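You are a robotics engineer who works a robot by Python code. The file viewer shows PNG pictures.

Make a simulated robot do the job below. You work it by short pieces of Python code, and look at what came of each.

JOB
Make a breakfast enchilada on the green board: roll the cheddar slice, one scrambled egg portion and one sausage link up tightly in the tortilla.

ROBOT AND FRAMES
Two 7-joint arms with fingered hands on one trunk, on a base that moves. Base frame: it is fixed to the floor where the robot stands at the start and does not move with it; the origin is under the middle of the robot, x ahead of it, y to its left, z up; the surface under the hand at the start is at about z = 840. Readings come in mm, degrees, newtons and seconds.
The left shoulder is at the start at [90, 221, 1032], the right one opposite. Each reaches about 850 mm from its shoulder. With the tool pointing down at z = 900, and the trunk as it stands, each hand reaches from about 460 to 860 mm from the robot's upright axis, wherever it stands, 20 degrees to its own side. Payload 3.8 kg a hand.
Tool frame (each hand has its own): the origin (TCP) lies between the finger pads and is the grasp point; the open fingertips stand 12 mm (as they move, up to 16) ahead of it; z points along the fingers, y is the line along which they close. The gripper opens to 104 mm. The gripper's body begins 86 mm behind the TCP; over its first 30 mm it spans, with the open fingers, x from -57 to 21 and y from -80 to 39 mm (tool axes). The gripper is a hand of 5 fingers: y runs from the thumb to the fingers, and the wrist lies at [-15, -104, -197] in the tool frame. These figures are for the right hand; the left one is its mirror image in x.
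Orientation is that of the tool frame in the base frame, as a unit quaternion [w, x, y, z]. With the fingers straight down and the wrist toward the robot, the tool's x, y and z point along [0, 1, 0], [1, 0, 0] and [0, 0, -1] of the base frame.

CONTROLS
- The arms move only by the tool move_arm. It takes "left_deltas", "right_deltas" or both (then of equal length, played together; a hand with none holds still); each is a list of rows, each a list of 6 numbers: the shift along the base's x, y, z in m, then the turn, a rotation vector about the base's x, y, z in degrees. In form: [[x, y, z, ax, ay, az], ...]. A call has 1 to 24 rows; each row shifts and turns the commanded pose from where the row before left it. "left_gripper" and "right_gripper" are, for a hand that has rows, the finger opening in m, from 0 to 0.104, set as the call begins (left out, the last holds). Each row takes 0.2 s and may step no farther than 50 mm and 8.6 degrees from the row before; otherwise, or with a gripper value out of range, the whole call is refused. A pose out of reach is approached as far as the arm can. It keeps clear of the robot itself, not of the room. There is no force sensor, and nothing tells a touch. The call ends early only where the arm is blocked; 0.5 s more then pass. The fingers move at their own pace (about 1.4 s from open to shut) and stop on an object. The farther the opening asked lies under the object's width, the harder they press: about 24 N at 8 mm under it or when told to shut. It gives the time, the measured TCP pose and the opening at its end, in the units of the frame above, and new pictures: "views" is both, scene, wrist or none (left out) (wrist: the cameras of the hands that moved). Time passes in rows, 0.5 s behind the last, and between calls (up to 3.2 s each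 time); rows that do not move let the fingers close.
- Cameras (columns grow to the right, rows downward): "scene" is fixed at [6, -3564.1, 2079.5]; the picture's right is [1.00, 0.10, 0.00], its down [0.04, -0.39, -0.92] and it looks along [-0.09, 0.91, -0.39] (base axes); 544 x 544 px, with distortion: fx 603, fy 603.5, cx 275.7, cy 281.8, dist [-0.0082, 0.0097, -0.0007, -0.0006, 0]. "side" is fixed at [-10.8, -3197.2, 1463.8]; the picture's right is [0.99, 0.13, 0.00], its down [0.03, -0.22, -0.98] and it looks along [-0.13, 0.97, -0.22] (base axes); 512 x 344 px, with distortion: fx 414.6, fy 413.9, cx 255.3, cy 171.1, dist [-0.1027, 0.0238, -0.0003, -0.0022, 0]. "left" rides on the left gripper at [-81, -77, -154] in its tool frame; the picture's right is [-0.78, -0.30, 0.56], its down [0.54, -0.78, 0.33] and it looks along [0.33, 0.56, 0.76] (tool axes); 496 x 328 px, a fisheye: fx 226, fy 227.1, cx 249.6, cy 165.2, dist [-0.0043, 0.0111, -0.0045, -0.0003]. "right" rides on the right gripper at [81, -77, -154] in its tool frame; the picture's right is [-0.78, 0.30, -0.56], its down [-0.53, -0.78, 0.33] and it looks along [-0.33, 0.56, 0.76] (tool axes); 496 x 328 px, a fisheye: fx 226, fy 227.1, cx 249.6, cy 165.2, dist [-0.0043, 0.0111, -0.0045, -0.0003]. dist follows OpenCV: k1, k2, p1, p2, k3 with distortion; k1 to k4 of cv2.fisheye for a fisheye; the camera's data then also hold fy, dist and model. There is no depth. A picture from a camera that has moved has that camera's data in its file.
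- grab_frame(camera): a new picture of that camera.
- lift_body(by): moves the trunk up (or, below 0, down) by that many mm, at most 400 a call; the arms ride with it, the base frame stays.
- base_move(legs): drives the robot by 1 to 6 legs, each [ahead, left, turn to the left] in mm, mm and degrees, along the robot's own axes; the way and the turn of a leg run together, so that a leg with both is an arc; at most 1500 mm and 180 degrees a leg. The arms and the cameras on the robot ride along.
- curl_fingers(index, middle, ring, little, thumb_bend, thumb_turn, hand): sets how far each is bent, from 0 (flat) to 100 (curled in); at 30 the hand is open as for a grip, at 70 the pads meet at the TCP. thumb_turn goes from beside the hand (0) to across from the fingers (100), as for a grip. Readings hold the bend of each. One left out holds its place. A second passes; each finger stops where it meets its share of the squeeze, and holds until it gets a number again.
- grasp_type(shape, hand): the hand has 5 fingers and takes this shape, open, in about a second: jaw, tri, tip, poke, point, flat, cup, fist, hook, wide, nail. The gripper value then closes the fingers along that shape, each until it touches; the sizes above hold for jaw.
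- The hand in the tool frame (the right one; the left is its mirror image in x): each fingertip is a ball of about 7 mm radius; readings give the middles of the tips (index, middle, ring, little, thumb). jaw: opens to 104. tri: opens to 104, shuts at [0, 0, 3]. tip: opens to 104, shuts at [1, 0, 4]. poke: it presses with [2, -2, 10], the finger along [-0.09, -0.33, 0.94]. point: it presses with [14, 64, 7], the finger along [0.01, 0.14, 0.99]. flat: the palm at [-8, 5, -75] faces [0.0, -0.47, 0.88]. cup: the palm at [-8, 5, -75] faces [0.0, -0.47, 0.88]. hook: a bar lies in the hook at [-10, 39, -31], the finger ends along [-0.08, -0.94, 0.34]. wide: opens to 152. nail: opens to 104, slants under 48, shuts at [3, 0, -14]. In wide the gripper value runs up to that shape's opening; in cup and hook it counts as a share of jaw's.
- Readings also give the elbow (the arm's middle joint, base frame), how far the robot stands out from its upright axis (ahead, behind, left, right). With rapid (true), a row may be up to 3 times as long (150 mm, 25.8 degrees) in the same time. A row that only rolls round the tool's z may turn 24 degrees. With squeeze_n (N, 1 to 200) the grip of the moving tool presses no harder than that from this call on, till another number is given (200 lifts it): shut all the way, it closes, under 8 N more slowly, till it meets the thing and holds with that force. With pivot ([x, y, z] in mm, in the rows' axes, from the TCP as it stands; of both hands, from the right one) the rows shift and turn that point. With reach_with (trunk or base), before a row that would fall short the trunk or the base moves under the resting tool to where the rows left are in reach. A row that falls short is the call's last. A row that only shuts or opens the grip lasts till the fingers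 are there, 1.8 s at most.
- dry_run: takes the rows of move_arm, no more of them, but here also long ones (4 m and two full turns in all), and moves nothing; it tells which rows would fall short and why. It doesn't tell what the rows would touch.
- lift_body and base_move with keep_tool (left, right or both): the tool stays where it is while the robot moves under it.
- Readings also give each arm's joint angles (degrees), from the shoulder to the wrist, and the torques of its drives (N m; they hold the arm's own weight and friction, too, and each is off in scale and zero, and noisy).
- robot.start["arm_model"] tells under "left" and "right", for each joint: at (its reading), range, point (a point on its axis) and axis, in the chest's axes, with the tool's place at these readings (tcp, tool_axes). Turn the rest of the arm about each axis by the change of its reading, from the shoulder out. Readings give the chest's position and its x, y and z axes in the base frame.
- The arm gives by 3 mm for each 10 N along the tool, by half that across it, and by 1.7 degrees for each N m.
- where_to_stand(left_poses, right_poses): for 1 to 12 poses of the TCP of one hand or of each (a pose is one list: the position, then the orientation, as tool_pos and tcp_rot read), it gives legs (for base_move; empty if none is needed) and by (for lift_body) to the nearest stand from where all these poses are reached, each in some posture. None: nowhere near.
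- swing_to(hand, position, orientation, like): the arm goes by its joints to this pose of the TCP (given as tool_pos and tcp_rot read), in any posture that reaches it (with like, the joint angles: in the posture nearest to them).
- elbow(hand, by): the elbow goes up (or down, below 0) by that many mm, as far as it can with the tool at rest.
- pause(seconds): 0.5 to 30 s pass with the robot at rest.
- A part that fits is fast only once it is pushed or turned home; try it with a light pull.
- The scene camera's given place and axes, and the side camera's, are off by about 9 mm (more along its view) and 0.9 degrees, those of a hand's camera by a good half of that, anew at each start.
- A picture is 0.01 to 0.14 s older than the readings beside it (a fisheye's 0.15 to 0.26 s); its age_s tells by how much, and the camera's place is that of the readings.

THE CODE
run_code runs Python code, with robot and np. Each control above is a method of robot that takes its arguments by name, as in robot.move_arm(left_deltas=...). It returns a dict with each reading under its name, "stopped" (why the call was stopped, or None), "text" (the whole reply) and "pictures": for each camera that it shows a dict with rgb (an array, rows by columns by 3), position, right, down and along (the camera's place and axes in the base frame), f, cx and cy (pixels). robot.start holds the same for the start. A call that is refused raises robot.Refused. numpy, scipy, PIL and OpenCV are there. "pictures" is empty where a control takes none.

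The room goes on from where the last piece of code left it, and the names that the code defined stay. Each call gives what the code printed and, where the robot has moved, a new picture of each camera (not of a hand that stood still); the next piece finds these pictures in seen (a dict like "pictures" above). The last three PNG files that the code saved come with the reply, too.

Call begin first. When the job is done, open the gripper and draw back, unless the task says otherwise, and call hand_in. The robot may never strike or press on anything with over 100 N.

Request:
begin()

```text
The code runs in /workdir/runs/start0.
time_s: 0.0
left_tool_pos: [423.4, 420.6, 1140.6]
left_tcp_rot: [0.001, 0.707, 0.707, 0.001]
left_grip_width: 103.6
left_shape: jaw
left_bend: [30.0, 30.0, 30.0, 30.0, 30.0, 97.0]
left_fingertips: [[-6.4, 58.2, 3.1], [10.8, 59.2, 4.2], [27.4, 60.7, -0.5], [42.7, 57.1, -19.4], [-0.4, -58.4, 2.0]]
left_joint angles: [40.0, 103.8, 21.7, 102.0, 104.8, -94.7, 16.8]
left_joint torques: [3.76, 15.32, 10.38, -1.97, -0.39, 0.73, -0.11]
left_elbow: [83.9, 502.1, 1117.7]
right_tool_pos: [479.9, -49.8, 1099.3]
right_tcp_rot: [0.0, 0.707, 0.707, 0.0]
right_grip_width: 103.5
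right_shape: jaw
right_bend: [30.0, 30.0, 30.0, 30.0, 30.0, 97.0]
right_fingertips: [[6.1, 57.5, 2.7], [-11.9, 59.2, 3.8], [-27.9, 59.2, -0.5], [-42.8, 57.3, -18.7], [0.7, -59.5, 2.0]]
right_joint angles: [120.2, 28.1, -57.6, 106.6, -105.1, 114.9, -110.7]
right_joint torques: [14.02, -1.06, 5.55, -0.48, -0.67, -0.35, -0.07]
right_elbow: [345.2, -336.6, 1113.1]
trunk travel left (down, up): [-125.0, 331.0]
robot x, y, heading: [0.2, -3.6, -0.3]
stands out: [556.0, 316.0, 570.0, 409.0]
chest position: [52.7, 0.9, 1043.1]
chest axes: [[0.9593, 0.0, -0.2825], [0.0, 1.0, -0.0001], [0.2825, 0.0001, 0.9593]]
at 0 s; pictures: scene, right, left, side
```

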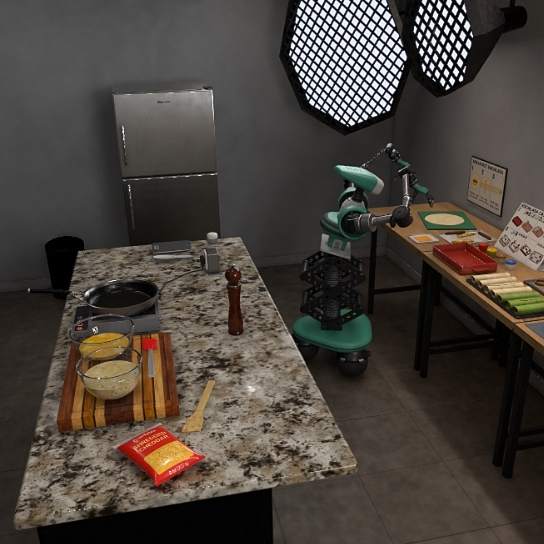

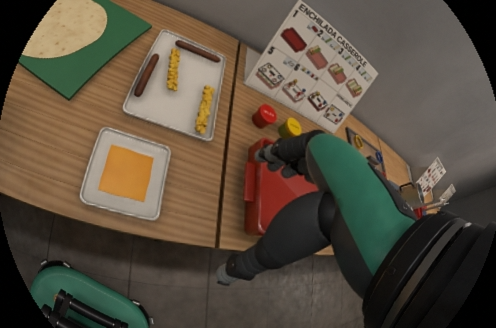

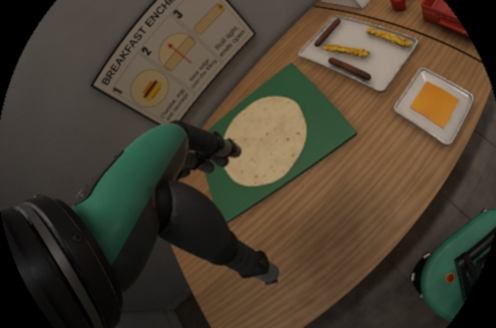

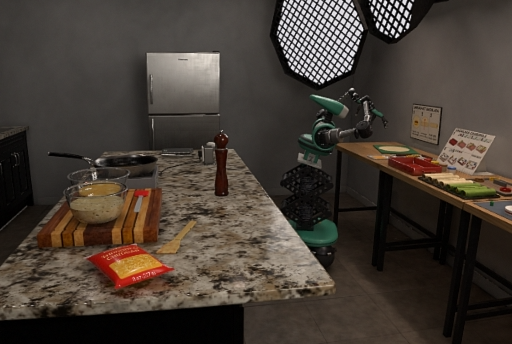

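```python
import cv2, os, json
from PIL import Image
print(robot.start.keys())
for k,v in robot.start['pictures'].items():
    print(k,{a:(b if a!='rgb' else b.shape) for a,b in v.items()})
print(robot.start['arm_model'])
def save(img,name,scale=3,crop=None):
    if isinstance(img,dict): img=img['rgb']
    img=np.array(img)
    if crop: img=img[crop[1]:crop[3],crop[0]:crop[2]]
    img=cv2.resize(img,None,fx=scale,fy=scale,interpolation=cv2.INTER_CUBIC)
    Image.fromarray(img).save(name)
P=robot.start['pictures']
save(P['left'],'a.png',3)
save(P['right'],'b.png',3)
save(P['scene'],'c.png',5,(330,130,544,340))
```

```text
dict_keys(['stopped', 'text', 'time_s', 'left_tool_pos', 'left_tcp_rot', 'left_grip_width', 'left_shape', 'left_bend', 'left_fingertips', 'left_joint angles', 'left_joint torques', 'left_elbow', 'right_tool_pos', 'right_tcp_rot', 'right_grip_width', 'right_shape', 'right_bend', 'right_fingertips', 'right_joint angles', 'right_joint torques', 'right_elbow', 'trunk travel left (down, up)', 'robot x, y, heading', 'stands out', 'chest position', 'chest axes', 'pictures', 'arm_model'])
scene {'position': array([    6. , -3564.1,  2079.5]), 'right': array([0.9953, 0.0965, 0.    ]), 'down': array([ 0.038 , -0.3925, -0.919 ]), 'along': array([-0.0886,  0.9147, -0.3944]), 'f': 603.0, 'cx': 275.7, 'cy': 281.8, 'fy': 603.5, 'dist': array([-0.0082,  0.0097, -0.0007, -0.0006,  0.    ]), 'model': 'radial', 'age_s': 0.042, 'rgb': (544, 544, 3)}
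right {'position': array([ 404.2,   30.8, 1252.7]), 'right': array([ 0.2957, -0.7764,  0.5567]), 'down': array([-0.7771, -0.5344, -0.3325]), 'along': array([ 0.5556, -0.3342, -0.7612]), 'f': 226.0, 'cx': 249.6, 'cy': 165.2, 'fy': 227.1, 'dist': array([-0.0043,  0.0111, -0.0045, -0.0003]), 'model': 'fisheye', 'age_s': 0.171, 'rgb': (328, 496, 3)}
left {'position': array([ 347.1,  339.1, 1294.3]), 'right': array([-0.2964, -0.776 , -0.5568]), 'down': array([-0.777 ,  0.5349, -0.3319]), 'along': array([ 0.5554,  0.3342, -0.7615]), 'f': 226.0, 'cx': 249.6, 'cy': 165.2, 'fy': 227.1, 'dist': array([-0.0043,  0.0111, -0.0045, -0.0003]), 'model': 'fisheye', 'age_s': 0.226, 'rgb': (328, 496, 3)}
side {'position': array([  -10.8, -3197.2,  1463.8]), 'right': array([0.991 , 0.1338, 0.    ]), 'down': array([ 0.0295, -0.2187, -0.9754]), 'along': array([-0.1305,  0.9666, -0.2207]), 'f': 414.6, 'cx': 255.3, 'cy': 171.1, 'fy': 413.9, 'dist': array([-0.1027,  0.0238, -0.0003, -0.0022,  0.    ]), 'model': 'radial', 'age_s': 0.039, 'rgb': (344, 512, 3)}
{'left': {'at': [39.96, 103.79, 21.7, 102.02, 104.8, -94.71, 16.81], 'range': [[-66.0, 170.0], [-23.0, 147.0], [-147.0, 147.0], [2.0, 144.0], [-164.0, 164.0], [-115.0, 115.0], [-172.0, 172.0]], 'point': [[39.6, 152.0, 0.2], [39.6, 221.0, 0.2], [26.2, 306.1, 16.2], [9.1, 502.0, 79.4], [60.4, 499.3, 175.6], [172.5, 434.9, 357.3], [216.7, 434.9, 324.5]], 'axis': [[0.0, -1.0, -0.0001], [0.7663, 0.0, 0.6425], [0.1532, -0.9712, -0.1827], [0.8631, 0.2215, -0.4538], [-0.5025, 0.2886, -0.815], [-0.1725, -0.9572, -0.2326], [-0.803, -0.0001, 0.596]], 'slides': [False, False, False, False, False, False, False], 'tcp': [328.4, 419.9, 197.6], 'tool_axes': [[0.0001, 1.0, 0.0003], [0.9592, -0.0002, 0.2826], [0.2826, 0.0003, -0.9592]]}, 'right': {'at': [120.25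, 28.13, -57.64, 106.64, -105.07, 114.88, -110.68], 'range': [[-66.0, 170.0], [-23.0, 147.0], [-147.0, 147.0], [2.0, 144.0], [-164.0, 164.0], [-115.0, 115.0], [-172.0, 172.0]], 'point': [[39.6, -152.2, 0.2], [39.7, -221.2, 0.2], [106.4, -262.5, 39.1], [264.3, -336.9, 149.6], [271.1, -254.9, 221.1], [238.3, -65.6, 334.4], [282.4, -65.6, 301.6]], 'axis': [[0.0, -1.0, -0.0001], [0.504, 0.0001, -0.8637], [0.7617, -0.4715, 0.4444], [-0.6437, -0.4721, 0.6023], [-0.147, 0.8486, 0.5082], [-0.5578, 0.3531, -0.7511], [0.8029, 0.0002, -0.5962]], 'slides': [False, False, False, False, False, False, False], 'tcp': [394.2, -50.6, 174.7], 'tool_axes': [[-0.0001, 1.0, 0.0001], [0.9593, 0.0001, 0.2824], [0.2824, 0.0002, -0.9593]]}}
at 0 s; pictures: a.png, b.png, c.png
```

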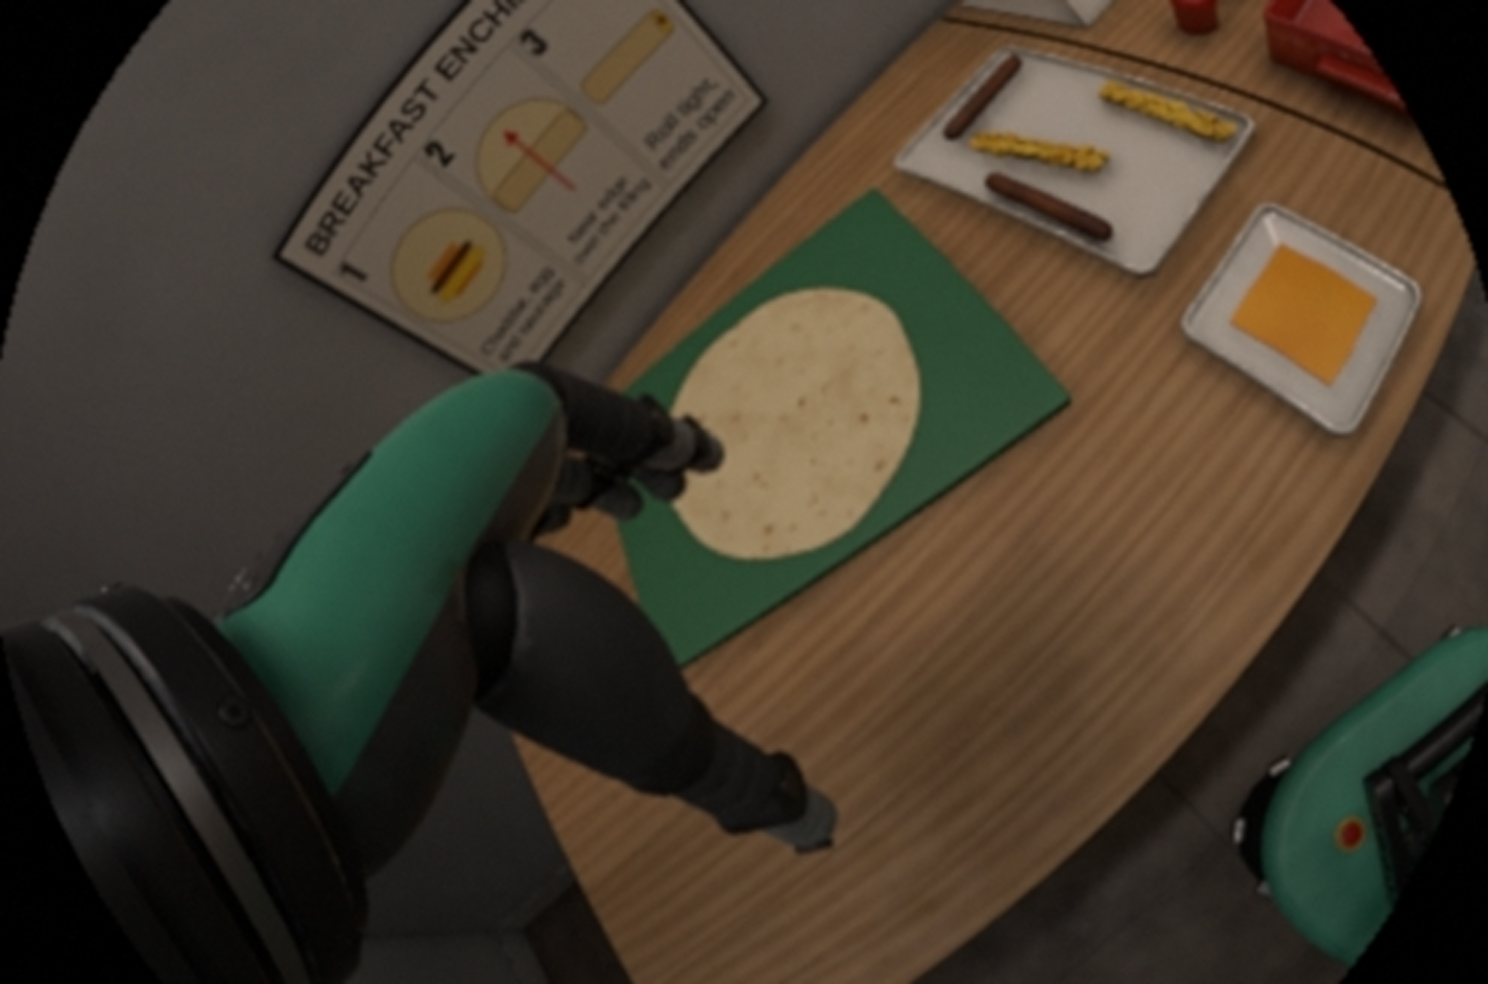

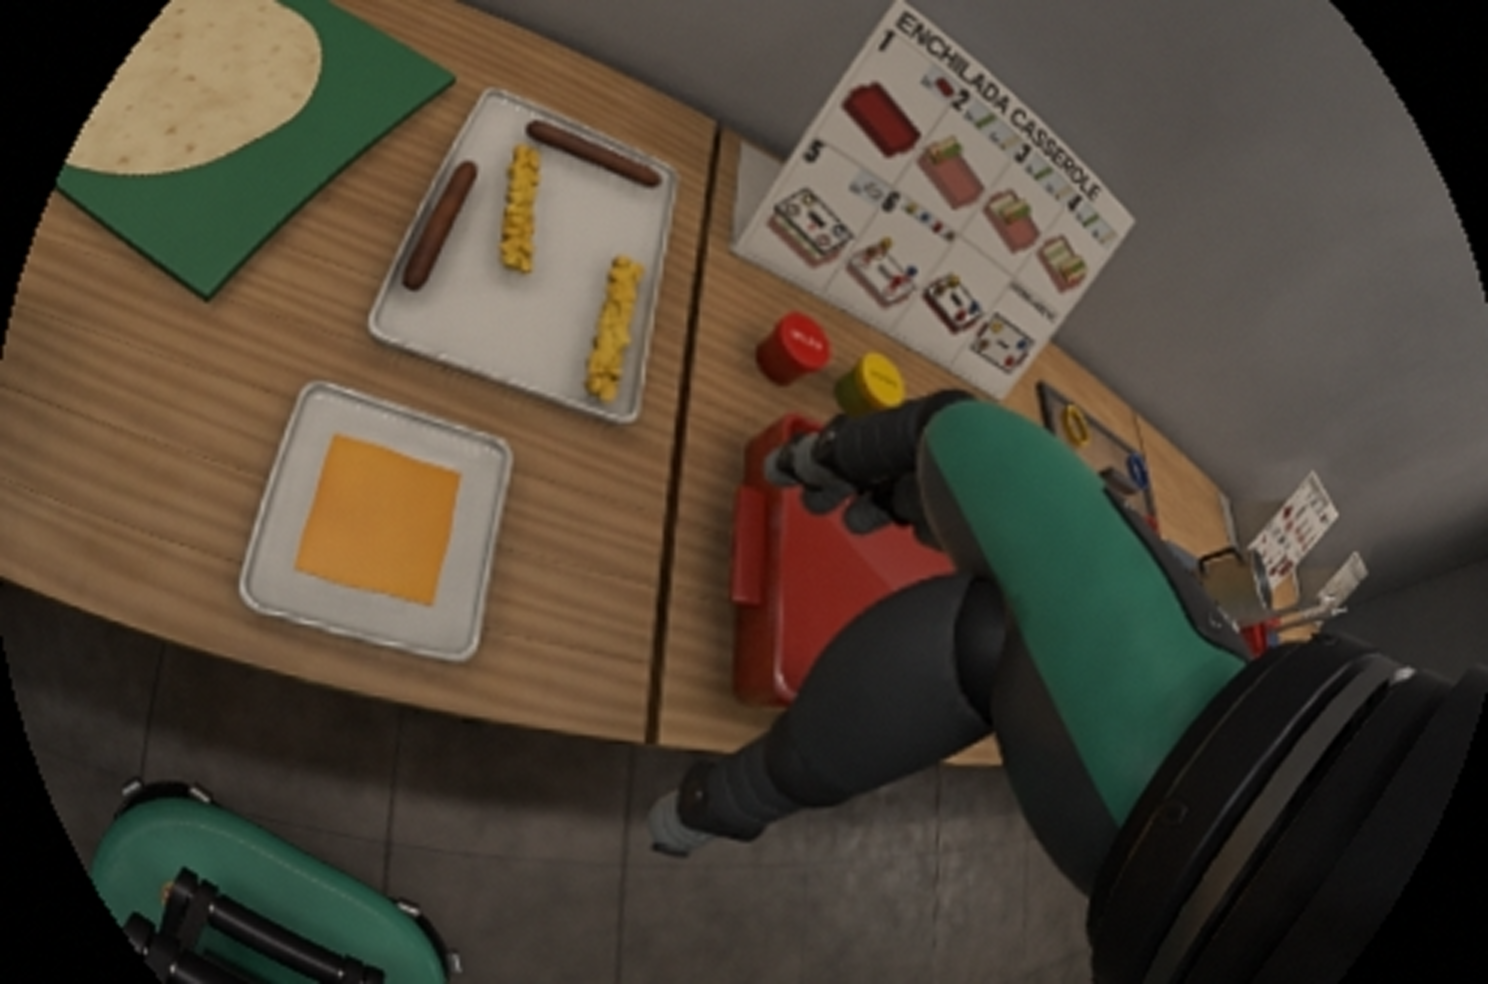

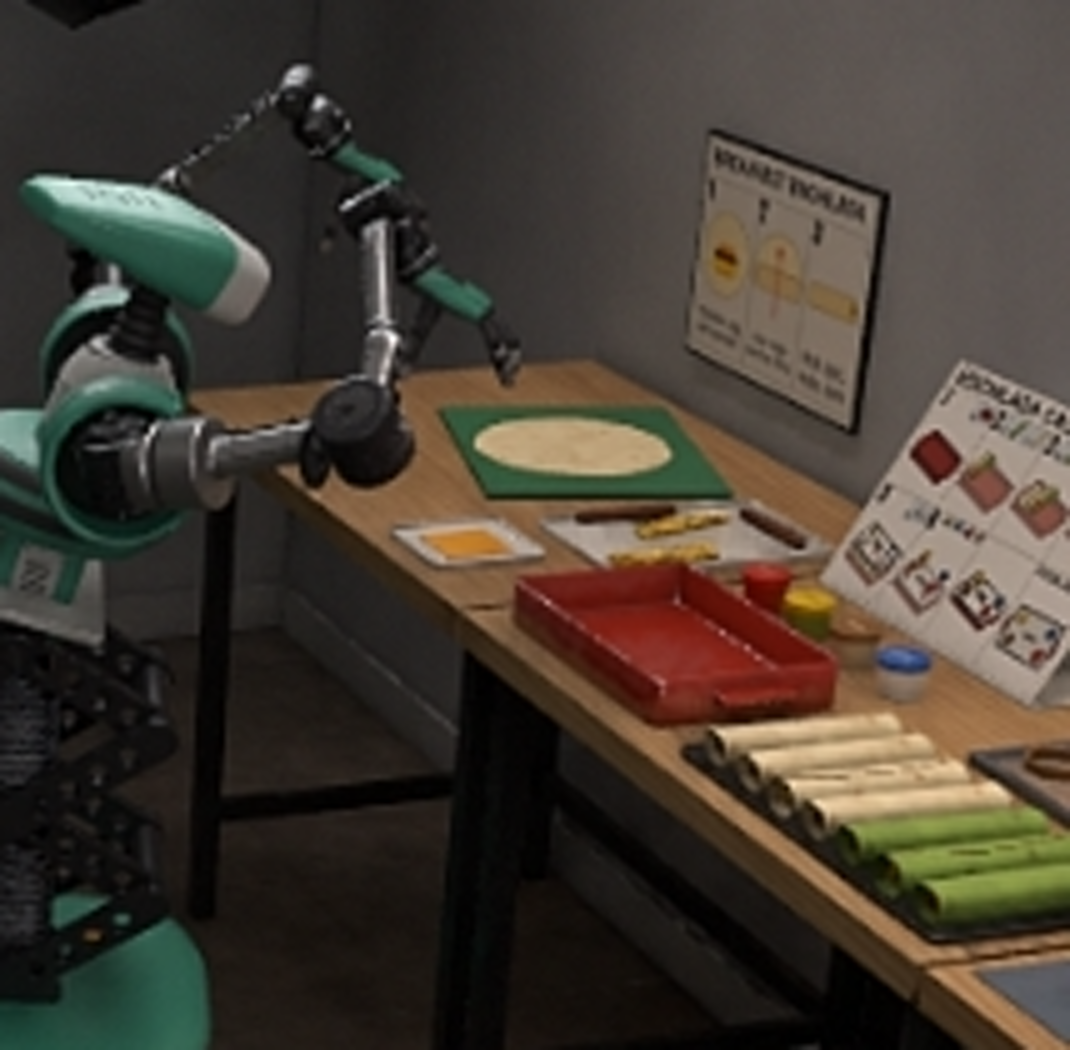

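```python
from scipy.spatial.transform import Rotation as Rot
def project(c,pts):
    pts=np.asarray(pts,float); sh=pts.shape[:-1]
    d=pts.reshape(-1,3)-np.array(c['position'])
    x=d@np.array(c['right']); y=d@np.array(c['down']); z=d@np.array(c['along'])
    k=c['dist']
    if c['model']=='fisheye':
        r=np.hypot(x,y); th=np.arctan2(r,z)
        thd=th*(1+k[0]*th**2+k[1]*th**4+k[2]*th**6+k[3]*th**8)
        s=thd/np.maximum(r,1e-9)
        u=c['f']*x*s+c['cx']; v=c['fy']*y*s+c['cy']
        u[th>1.5]=-1e4
    else:
        a=x/z;b=y/z;r2=a*a+b*b
        rad=1+k[0]*r2+k[1]*r2**2+k[4]*r2**3
        u=c['f']*(a*rad+2*k[2]*a*b+k[3]*(r2+2*a*a))+c['cx']
        v=c['fy']*(b*rad+k[2]*(r2+2*b*b)+2*k[3]*a*b)+c['cy']
    return np.stack([u,v],-1).reshape(*sh,2)
def ray(c,u,v):
    K=np.array([[c['f'],0,c['cx']],[0,c['fy'],c['cy']],[0,0,1.]])
    p=np.array([[[u,v]]],float)
    if c['model']=='fisheye':
        a=(u-c['cx'])/c['f']; b=(v-c['cy'])/c['fy']; thd=np.hypot(a,b); th=thd;k=c['dist']
        for i in range(20): th=thd/(1+k[0]*th**2+k[1]*th**4+k[2]*th**6+k[3]*th**8)
        s=np.sin(th)/max(thd,1e-9)
        d=a*s*np.array(c['right'])+b*s*np.array(c['down'])+np.cos(th)*np.array(c['along'])
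    else:
        q=cv2.undistortPoints(p,K,np.array(c['dist']))[0,0]
        d=q[0]*np.array(c['right'])+q[1]*np.array(c['down'])+np.array(c['along'])
    return d/np.linalg.norm(d)
def onz(c,u,v,z):
    d=ray(c,u,v); p=np.array(c['position']); return p+d*(z-p[2])/d[2]
def tri(obs):
    A=np.zeros((3,3));b=np.zeros(3)
    for c,u,v in obs:
        d=ray(c,u,v);M=np.eye(3)-np.outer(d,d);A+=M;b+=M@np.array(c['position'])
    p=np.linalg.solve(A,b)
    return p,[np.round(project(c,p)-[u,v],1) for c,u,v in obs]
def top(c,z,xr,yr,s=2,name=None,grid=50):
    # x up, y left
    xs=np.arange(xr[1],xr[0],-1/s); ys=np.arange(yr[1],yr[0],-1/s)
    X,Y=np.meshgrid(xs,ys,indexing='ij')
    uv=project(c,np.stack([X,Y,np.full_like(X,z)],-1)).astype(np.float32)
    im=cv2.remap(np.array(c['rgb']),uv[...,0],uv[...,1],cv2.INTER_CUBIC)
    if grid:
        ov=im.copy()
        for x in np.arange(np.ceil(xr[0]/grid)*grid,xr[1],grid):
            r=int(round((xr[1]-x)*s)); cv2.line(ov,(0,r),(im.shape[1],r),(0,255,255),1); cv2.putText(im,str(int(x)),(2,r-2),0,0.45,(255,255,255),1);cv2.putText(ov,str(int(x)),(2,r-2),0,0.45,(255,255,255),1)
        for y in np.arange(np.ceil(yr[0]/grid)*grid,yr[1],grid):
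            r=int(round((yr[1]-y)*s)); cv2.line(ov,(r,0),(r,im.shape[0]),(0,255,255),1); cv2.putText(im,str(int(y)),(r+2,12),0,0.45,(255,255,255),1);cv2.putText(ov,str(int(y)),(r+2,12),0,0.45,(255,255,255),1)
        im=cv2.addWeighted(im,0.7,ov,0.3,0)
    if name: Image.fromarray(im).save(name)
    return im
def view(c,target,fov=40,size=900,name=None,up=(0,0,1),gain=1):
    p=np.array(c['position']); a=np.array(target,float)-p; a/=np.linalg.norm(a)
    r=np.cross(a,up); r/=np.linalg.norm(r); dn=np.cross(a,r)
    t=np.linspace(-1,1,size)*np.tan(np.radians(fov/2))
    U,V=np.meshgrid(t,t)
    pts=p+100*(a+U[...,None]*r+V[...,None]*dn)
    uv=project(c,pts).astype(np.float32)
    im=cv2.remap(np.array(c['rgb']),uv[...,0],uv[...,1],cv2.INTER_CUBIC)
    im=np.clip(im.astype(float)*gain,0,255).astype(np.uint8)
    if name: Image.fromarray(im).save(name)
    return im
top(P['left'],840,(300,950),(-150,700),1.5,'a.png')
top(P['right'],840,(300,950),(-150,700),1.5,'b.png')
L,R=P['left'],P['right']
for nm,a,b in [('board near right',(1070,399),(207,296)),('board far right',(874,188),(455,77)),('cheese1',(1281,243),(334,435)),('cheese2',(1378,295),(461,474)),('cheese3',(1331,386),(432,606)),('cheese4',(1230,321),(295,569))]:
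    print(nm,tri([(L,a[0]/3-.33,a[1]/3-.33),(R,b[0]/3-.33,b[1]/3-.33)]))
view(L,np.array(L['position'])+100*ray(L,175,55),50,900,'c.png',gain=1.6)
```

```text
board near right (array([587.99745321, 270.78425902, 837.44426591]), [array([-0.1, -0.2]), array([-0.2,  0.2])])
board far right (array([912.34974332, 284.92147445, 838.68570605]), [array([-0., -0.]), array([-0., -0.])])
cheese1 (array([532.09534261, 108.94595386, 934.77048408]), [array([2.3, 2.5]), array([ 1.6, -3.9])])
cheese2 (array([522.00946106,  47.4598586 , 902.9648333 ]), [array([ -8.7, -16.1]), array([-13.7,  17.7])])
cheese3 (array([536.78412985,  13.67216475, 664.36388064]), [array([-2.1, -2.7]), array([-1.6,  3.5])])
cheese4 (array([516.62033715, 121.50791881, 845.92608916]), [array([16.9, 10.6]), array([  3.1, -24.5])])
at 0 s; pictures: a.png, b.png, c.png
```

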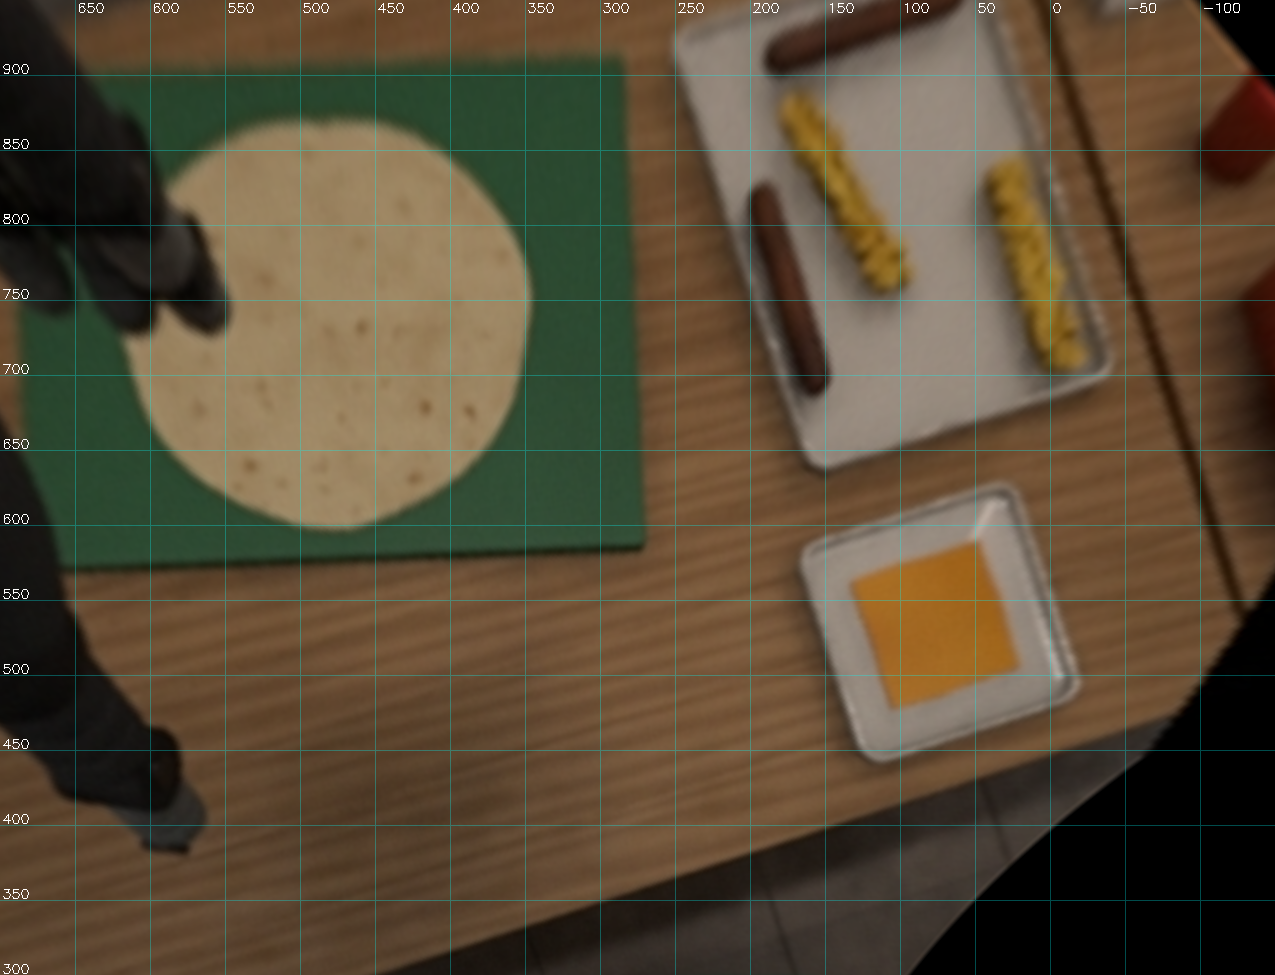

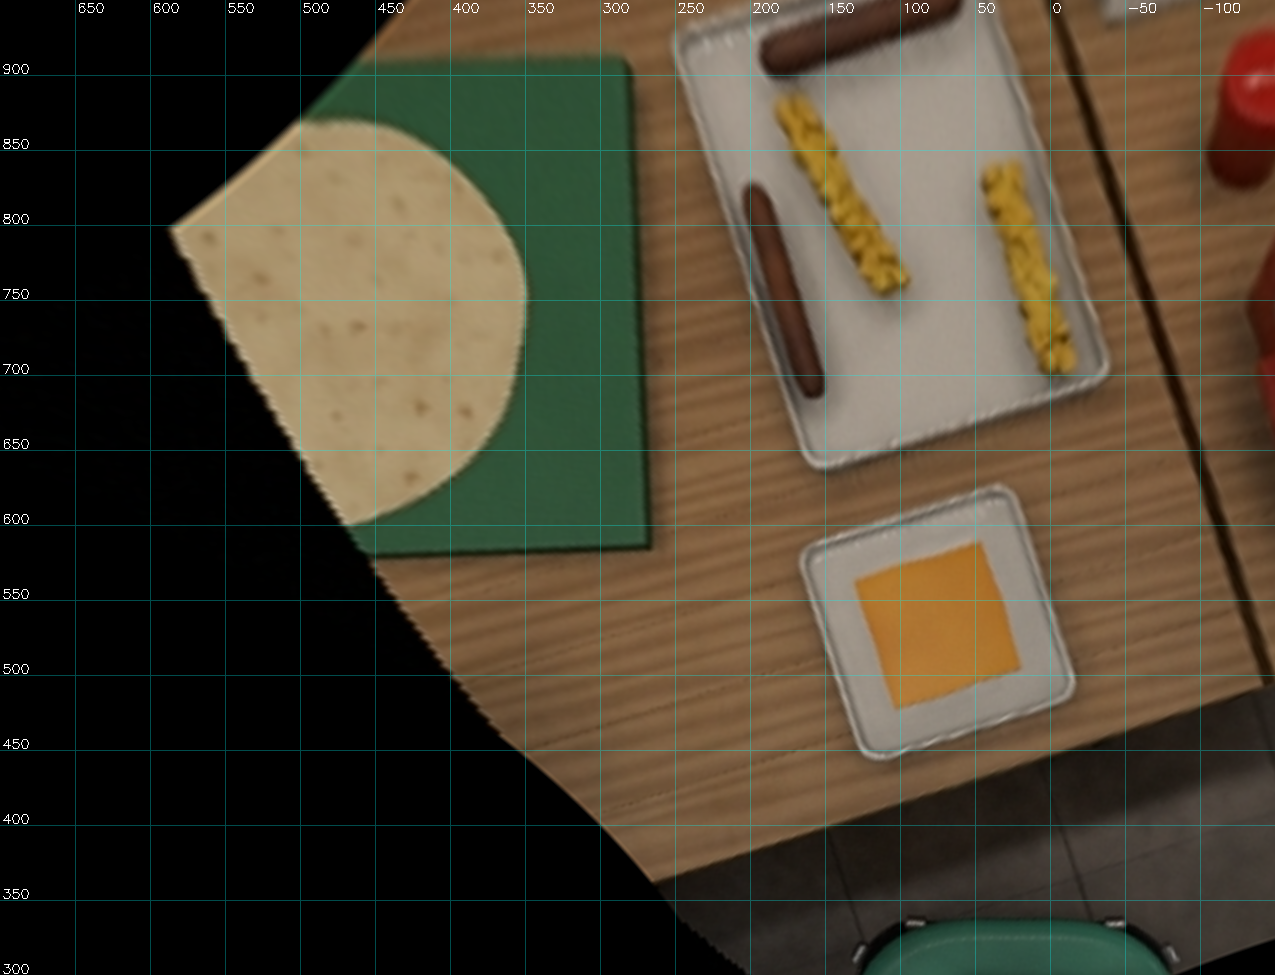

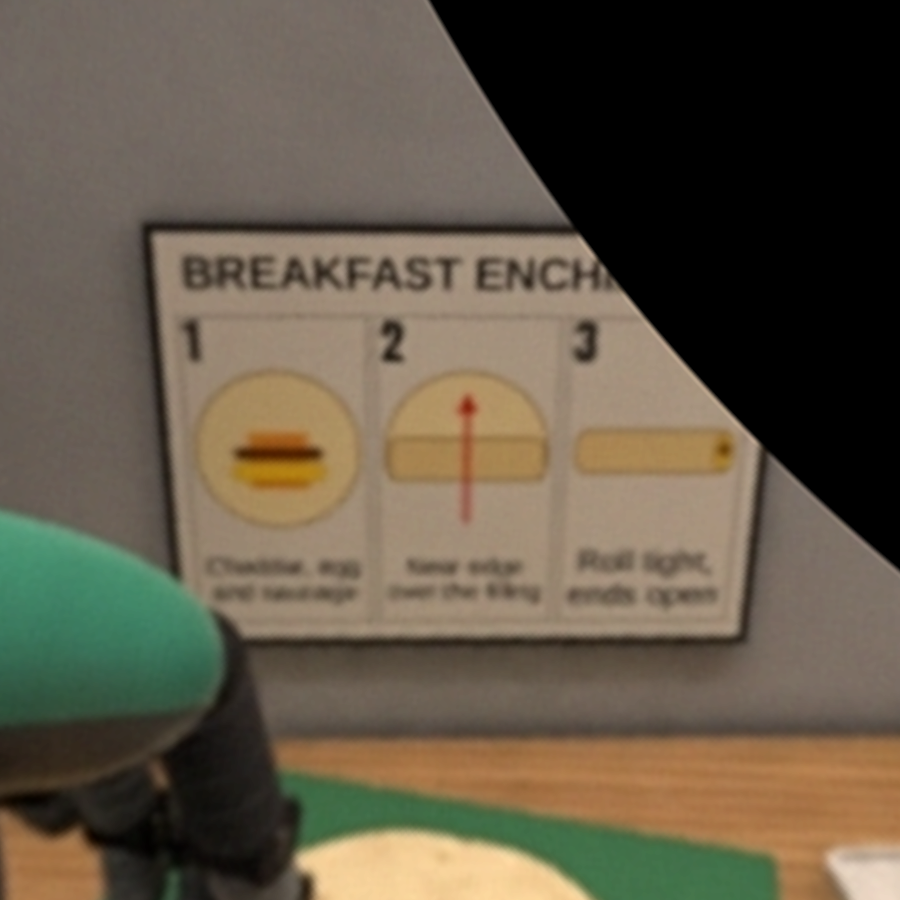

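```python
import time
def q2R(q): return Rot.from_quat([q[1],q[2],q[3],q[0]])
def R2q(R): q=R.as_quat(); return [q[3],q[0],q[1],q[2]]
R0=Rot.from_matrix(np.array([[0,1,0],[1,0,0],[0,0,-1]]).T)
def ori(yaw=0,pitch=0,roll=0):
    # pitch>0: fingers point forward(away); roll about forward axis
    return Rot.from_euler('z',yaw,degrees=True)*Rot.from_euler('x',roll,degrees=True)*Rot.from_euler('y',-pitch,degrees=True)*R0
S={'r':robot.start}
CMD={}
def sync(h=None):
    for k in ([h] if h else ['left','right']):
        CMD[k]=(np.array(S['r'][k+'_tool_pos'],float),q2R(S['r'][k+'_tcp_rot']))
sync()
LOG=[]
def upd(r):
    S['r']=r; LOG.append({k:v for k,v in r.items() if k not in('pictures','text')})
    if r.get('stopped'): print('STOPPED:',r['stopped'])
    return r
def pose(h): return np.array(S['r'][h+'_tool_pos'],float),q2R(S['r'][h+'_tcp_rot'])
def tips(h):
    p,R=pose(h); return p+R.apply(np.array(S['r'][h+'_fingertips']))
def st(h):
    p,R=pose(h); e=(R*CMD[h][1].inv()).as_rotvec(degrees=True)
    print(h,'pos',p,'err',np.round(p-CMD[h][0],1),'rerr',np.round(e,1),'w',S['r'][h+'_grip_width'],'bend',S['r'][h+'_bend'])
def rows_for(h,wps,step,astep,ns=None):
    p,R=CMD[h]; rows=[]; out=[]
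    for i,(p2,R2) in enumerate(wps):
        p2=p if p2 is None else np.array(p2,float); R2=R if R2 is None else R2
        rv=(R2*R.inv()).as_rotvec(degrees=True)
        n=max(1,int(np.ceil(np.linalg.norm(p2-p)/step-1e-6)),int(np.ceil(np.linalg.norm(rv)/astep-1e-6)))
        if ns: n=ns[i]
        out.append(n)
        rows+=[list((p2-p)/n/1000)+list(rv/n)]*n
        p,R=p2,R2
    return rows,out
def go(left=None,right=None,step=35,astep=7,lg=None,rg=None,views='none',**kw):
    W={}
    for h,w in (('left',left),('right',right)):
        if w is None: continue
        W[h]=[w] if isinstance(w,tuple) else w
    ns=None
    if len(W)==2:
        ns=[max(a,b) for a,b in zip(rows_for('left',W['left'],step,astep)[1],rows_for('right',W['right'],step,astep)[1])]
    rows={h:rows_for(h,W[h],step,astep,ns)[0] for h in W}
    N=len(list(rows.values())[0])
    for i in range(0,N,24):
        a=dict(kw)
        for h in W: a[h+'_deltas']=[[float(x) for x in r] for r in rows[h][i:i+24]]
        if i==0:
            if lg is not None: a['left_gripper']=lg/1000
            if rg is not None: a['right_gripper']=rg/1000
        if i+24>=N and views!='none': a['views']=views
        r=upd(robot.move_arm(**a))
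        if r.get('stopped'):
            print(r['text'][:600]); 
            for h in W: sync(h)
            return r
        for h in W:
            p,R=CMD[h]
            for x in rows[h][i:i+24]:
                p=p+np.array(x[:3])*1000; R=Rot.from_rotvec(x[3:],degrees=True)*R
            CMD[h]=(p,R)
    return r
def dry(h,wps):
    rows,_=rows_for(h,[wps] if isinstance(wps,tuple) else wps,1e9,170)
    r=robot.dry_run(**{h+'_deltas':[[float(x) for x in q] for q in rows]}); print(r['text']); return r
def grab(cam):
    r=robot.grab_frame(camera=cam); return r['pictures'][cam]
dry('left',[([560,440,1020],ori(0))])
dry('right',[([560,20,1000],ori(0))])
```

```text
every row is in reach
left fingertips at the last pose, as now bent (base frame): [[618.0, 433.0, 1016.0], [619.0, 450.0, 1015.0], [620.0, 467.0, 1019.0], [617.0, 482.0, 1038.0], [501.0, 439.0, 1018.0]]
every row is in reach
right fingertips at the last pose, as now bent (base frame): [[618.0, 25.0, 997.0], [619.0, 8.0, 996.0], [619.0, -9.0, 1000.0], [617.0, -24.0, 1019.0], [501.0, 19.0, 998.0]]
at 0 s; pictures: scene, side
```

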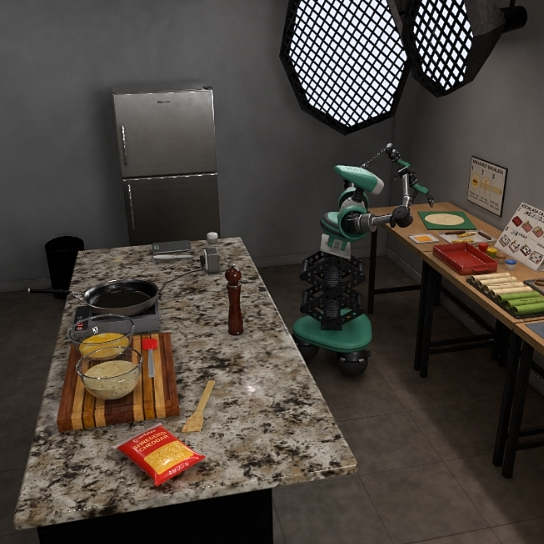

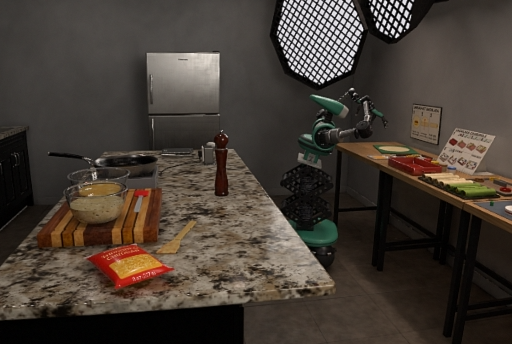

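```python
V=[]
def rec(r=None,cams=('left','right')):
    out={}
    for h in cams:
        c=grab(h); c['tcp']=pose(h); c['hand']=h; V.append(c); out[h]=c
    return out
for h in ('left','right'):
    c=dict(P[h]); c['tcp']=(np.array(robot.start[h+'_tool_pos']),q2R(robot.start[h+'_tcp_rot'])); c['hand']=h; V.append(c)
go(left=([560,480,1020],ori(0)),right=([520,0,1000],ori(0)))
st('left');st('right'); a=rec()
go(left=([620,520,960],ori(10)),right=([520,30,930],ori(15)))
st('left');st('right'); b=rec()
print(S['r']['text'])
save(a['right'],'a.png',3);save(b['right'],'b.png',3);save(b['left'],'c.png',3)
```

```text
left pos [ 560.4  477.5 1019.1] err [ 0.4 -2.5 -0.9] rerr [ 0. -0.  0.] w 103.6 bend [30.0, 30.0, 30.0, 30.0, 30.0, 97.0]
right pos [5.195e+02 2.000e-01 9.996e+02] err [-0.5  0.2 -0.4] rerr [0. 0. 0.] w 103.9 bend [30.0, 30.0, 30.0, 30.0, 30.0, 97.0]
left pos [619.1 519.5 958.7] err [-0.9 -0.5 -1.3] rerr [-0.1  0.2 -0.3] w 103.6 bend [30.0, 30.0, 30.0, 30.0, 30.0, 97.0]
right pos [520.   28.6 930.3] err [ 0.  -1.4  0.3] rerr [-0.3  0.   0.2] w 103.9 bend [30.0, 30.0, 30.0, 30.0, 30.0, 97.0]
time_s: 3.0
left_tool_pos: [619.1, 519.5, 958.7]
left_tcp_rot: [-0.001, 0.645, 0.764, -0.002]
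left_grip_width: 103.6
left_shape: jaw
left_bend: [30.0, 30.0, 30.0, 30.0, 30.0, 97.0]
left_fingertips: [[-6.4, 58.2, 3.1], [10.8, 59.2, 4.2], [27.4, 60.7, -0.5], [42.7, 57.1, -19.4], [-0.4, -58.4, 2.0]]
left_joint angles: [-13.2, 118.9, 24.0, 73.6, 111.7, -52.4, 8.0]
left_joint torques: [9.5, 15.13, 11.39, -3.32, -0.29, 0.77, -0.08]
left_elbow: [189.3, 470.1, 1149.6]
right_tool_pos: [520.0, 28.6, 930.3]
right_tcp_rot: [0.001, 0.607, 0.794, -0.002]
right_grip_width: 103.9
right_shape: jaw
right_bend: [30.0, 30.0, 30.0, 30.0, 30.0, 97.0]
right_fingertips: [[6.1, 57.5, 2.7], [-11.9, 59.2, 3.8], [-27.9, 59.2, -0.5], [-42.8, 57.3, -18.7], [0.7, -59.5, 2.0]]
right_joint angles: [112.7, 27.4, -80.1, 110.1, -114.4, 85.9, -113.0]
right_joint torques: [15.02, 0.24, 7.27, 0.22, -0.78, -0.44, 0.03]
right_elbow: [358.4, -328.2, 1069.0]
left joints allow a turn about the tool's z of: [50.0, -100.0]
right joints allow a turn about the tool's z of: [140.0, -40.0]
trunk travel left (down, up): [-125.0, 331.0]
robot x, y, heading: [0.2, -3.6, -0.3]
stands out: [695.0, 316.0, 584.0, 389.0]
chest position: [52.4, -1.2, 1042.8]
chest axes: [[0.9591, 0.0, -0.2831], [0.0, 1.0, -0.0001], [0.2831, 0.0001, 0.9591]]
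at 3 s; pictures: scene, right, left, side, a.png, b.png, c.png
```

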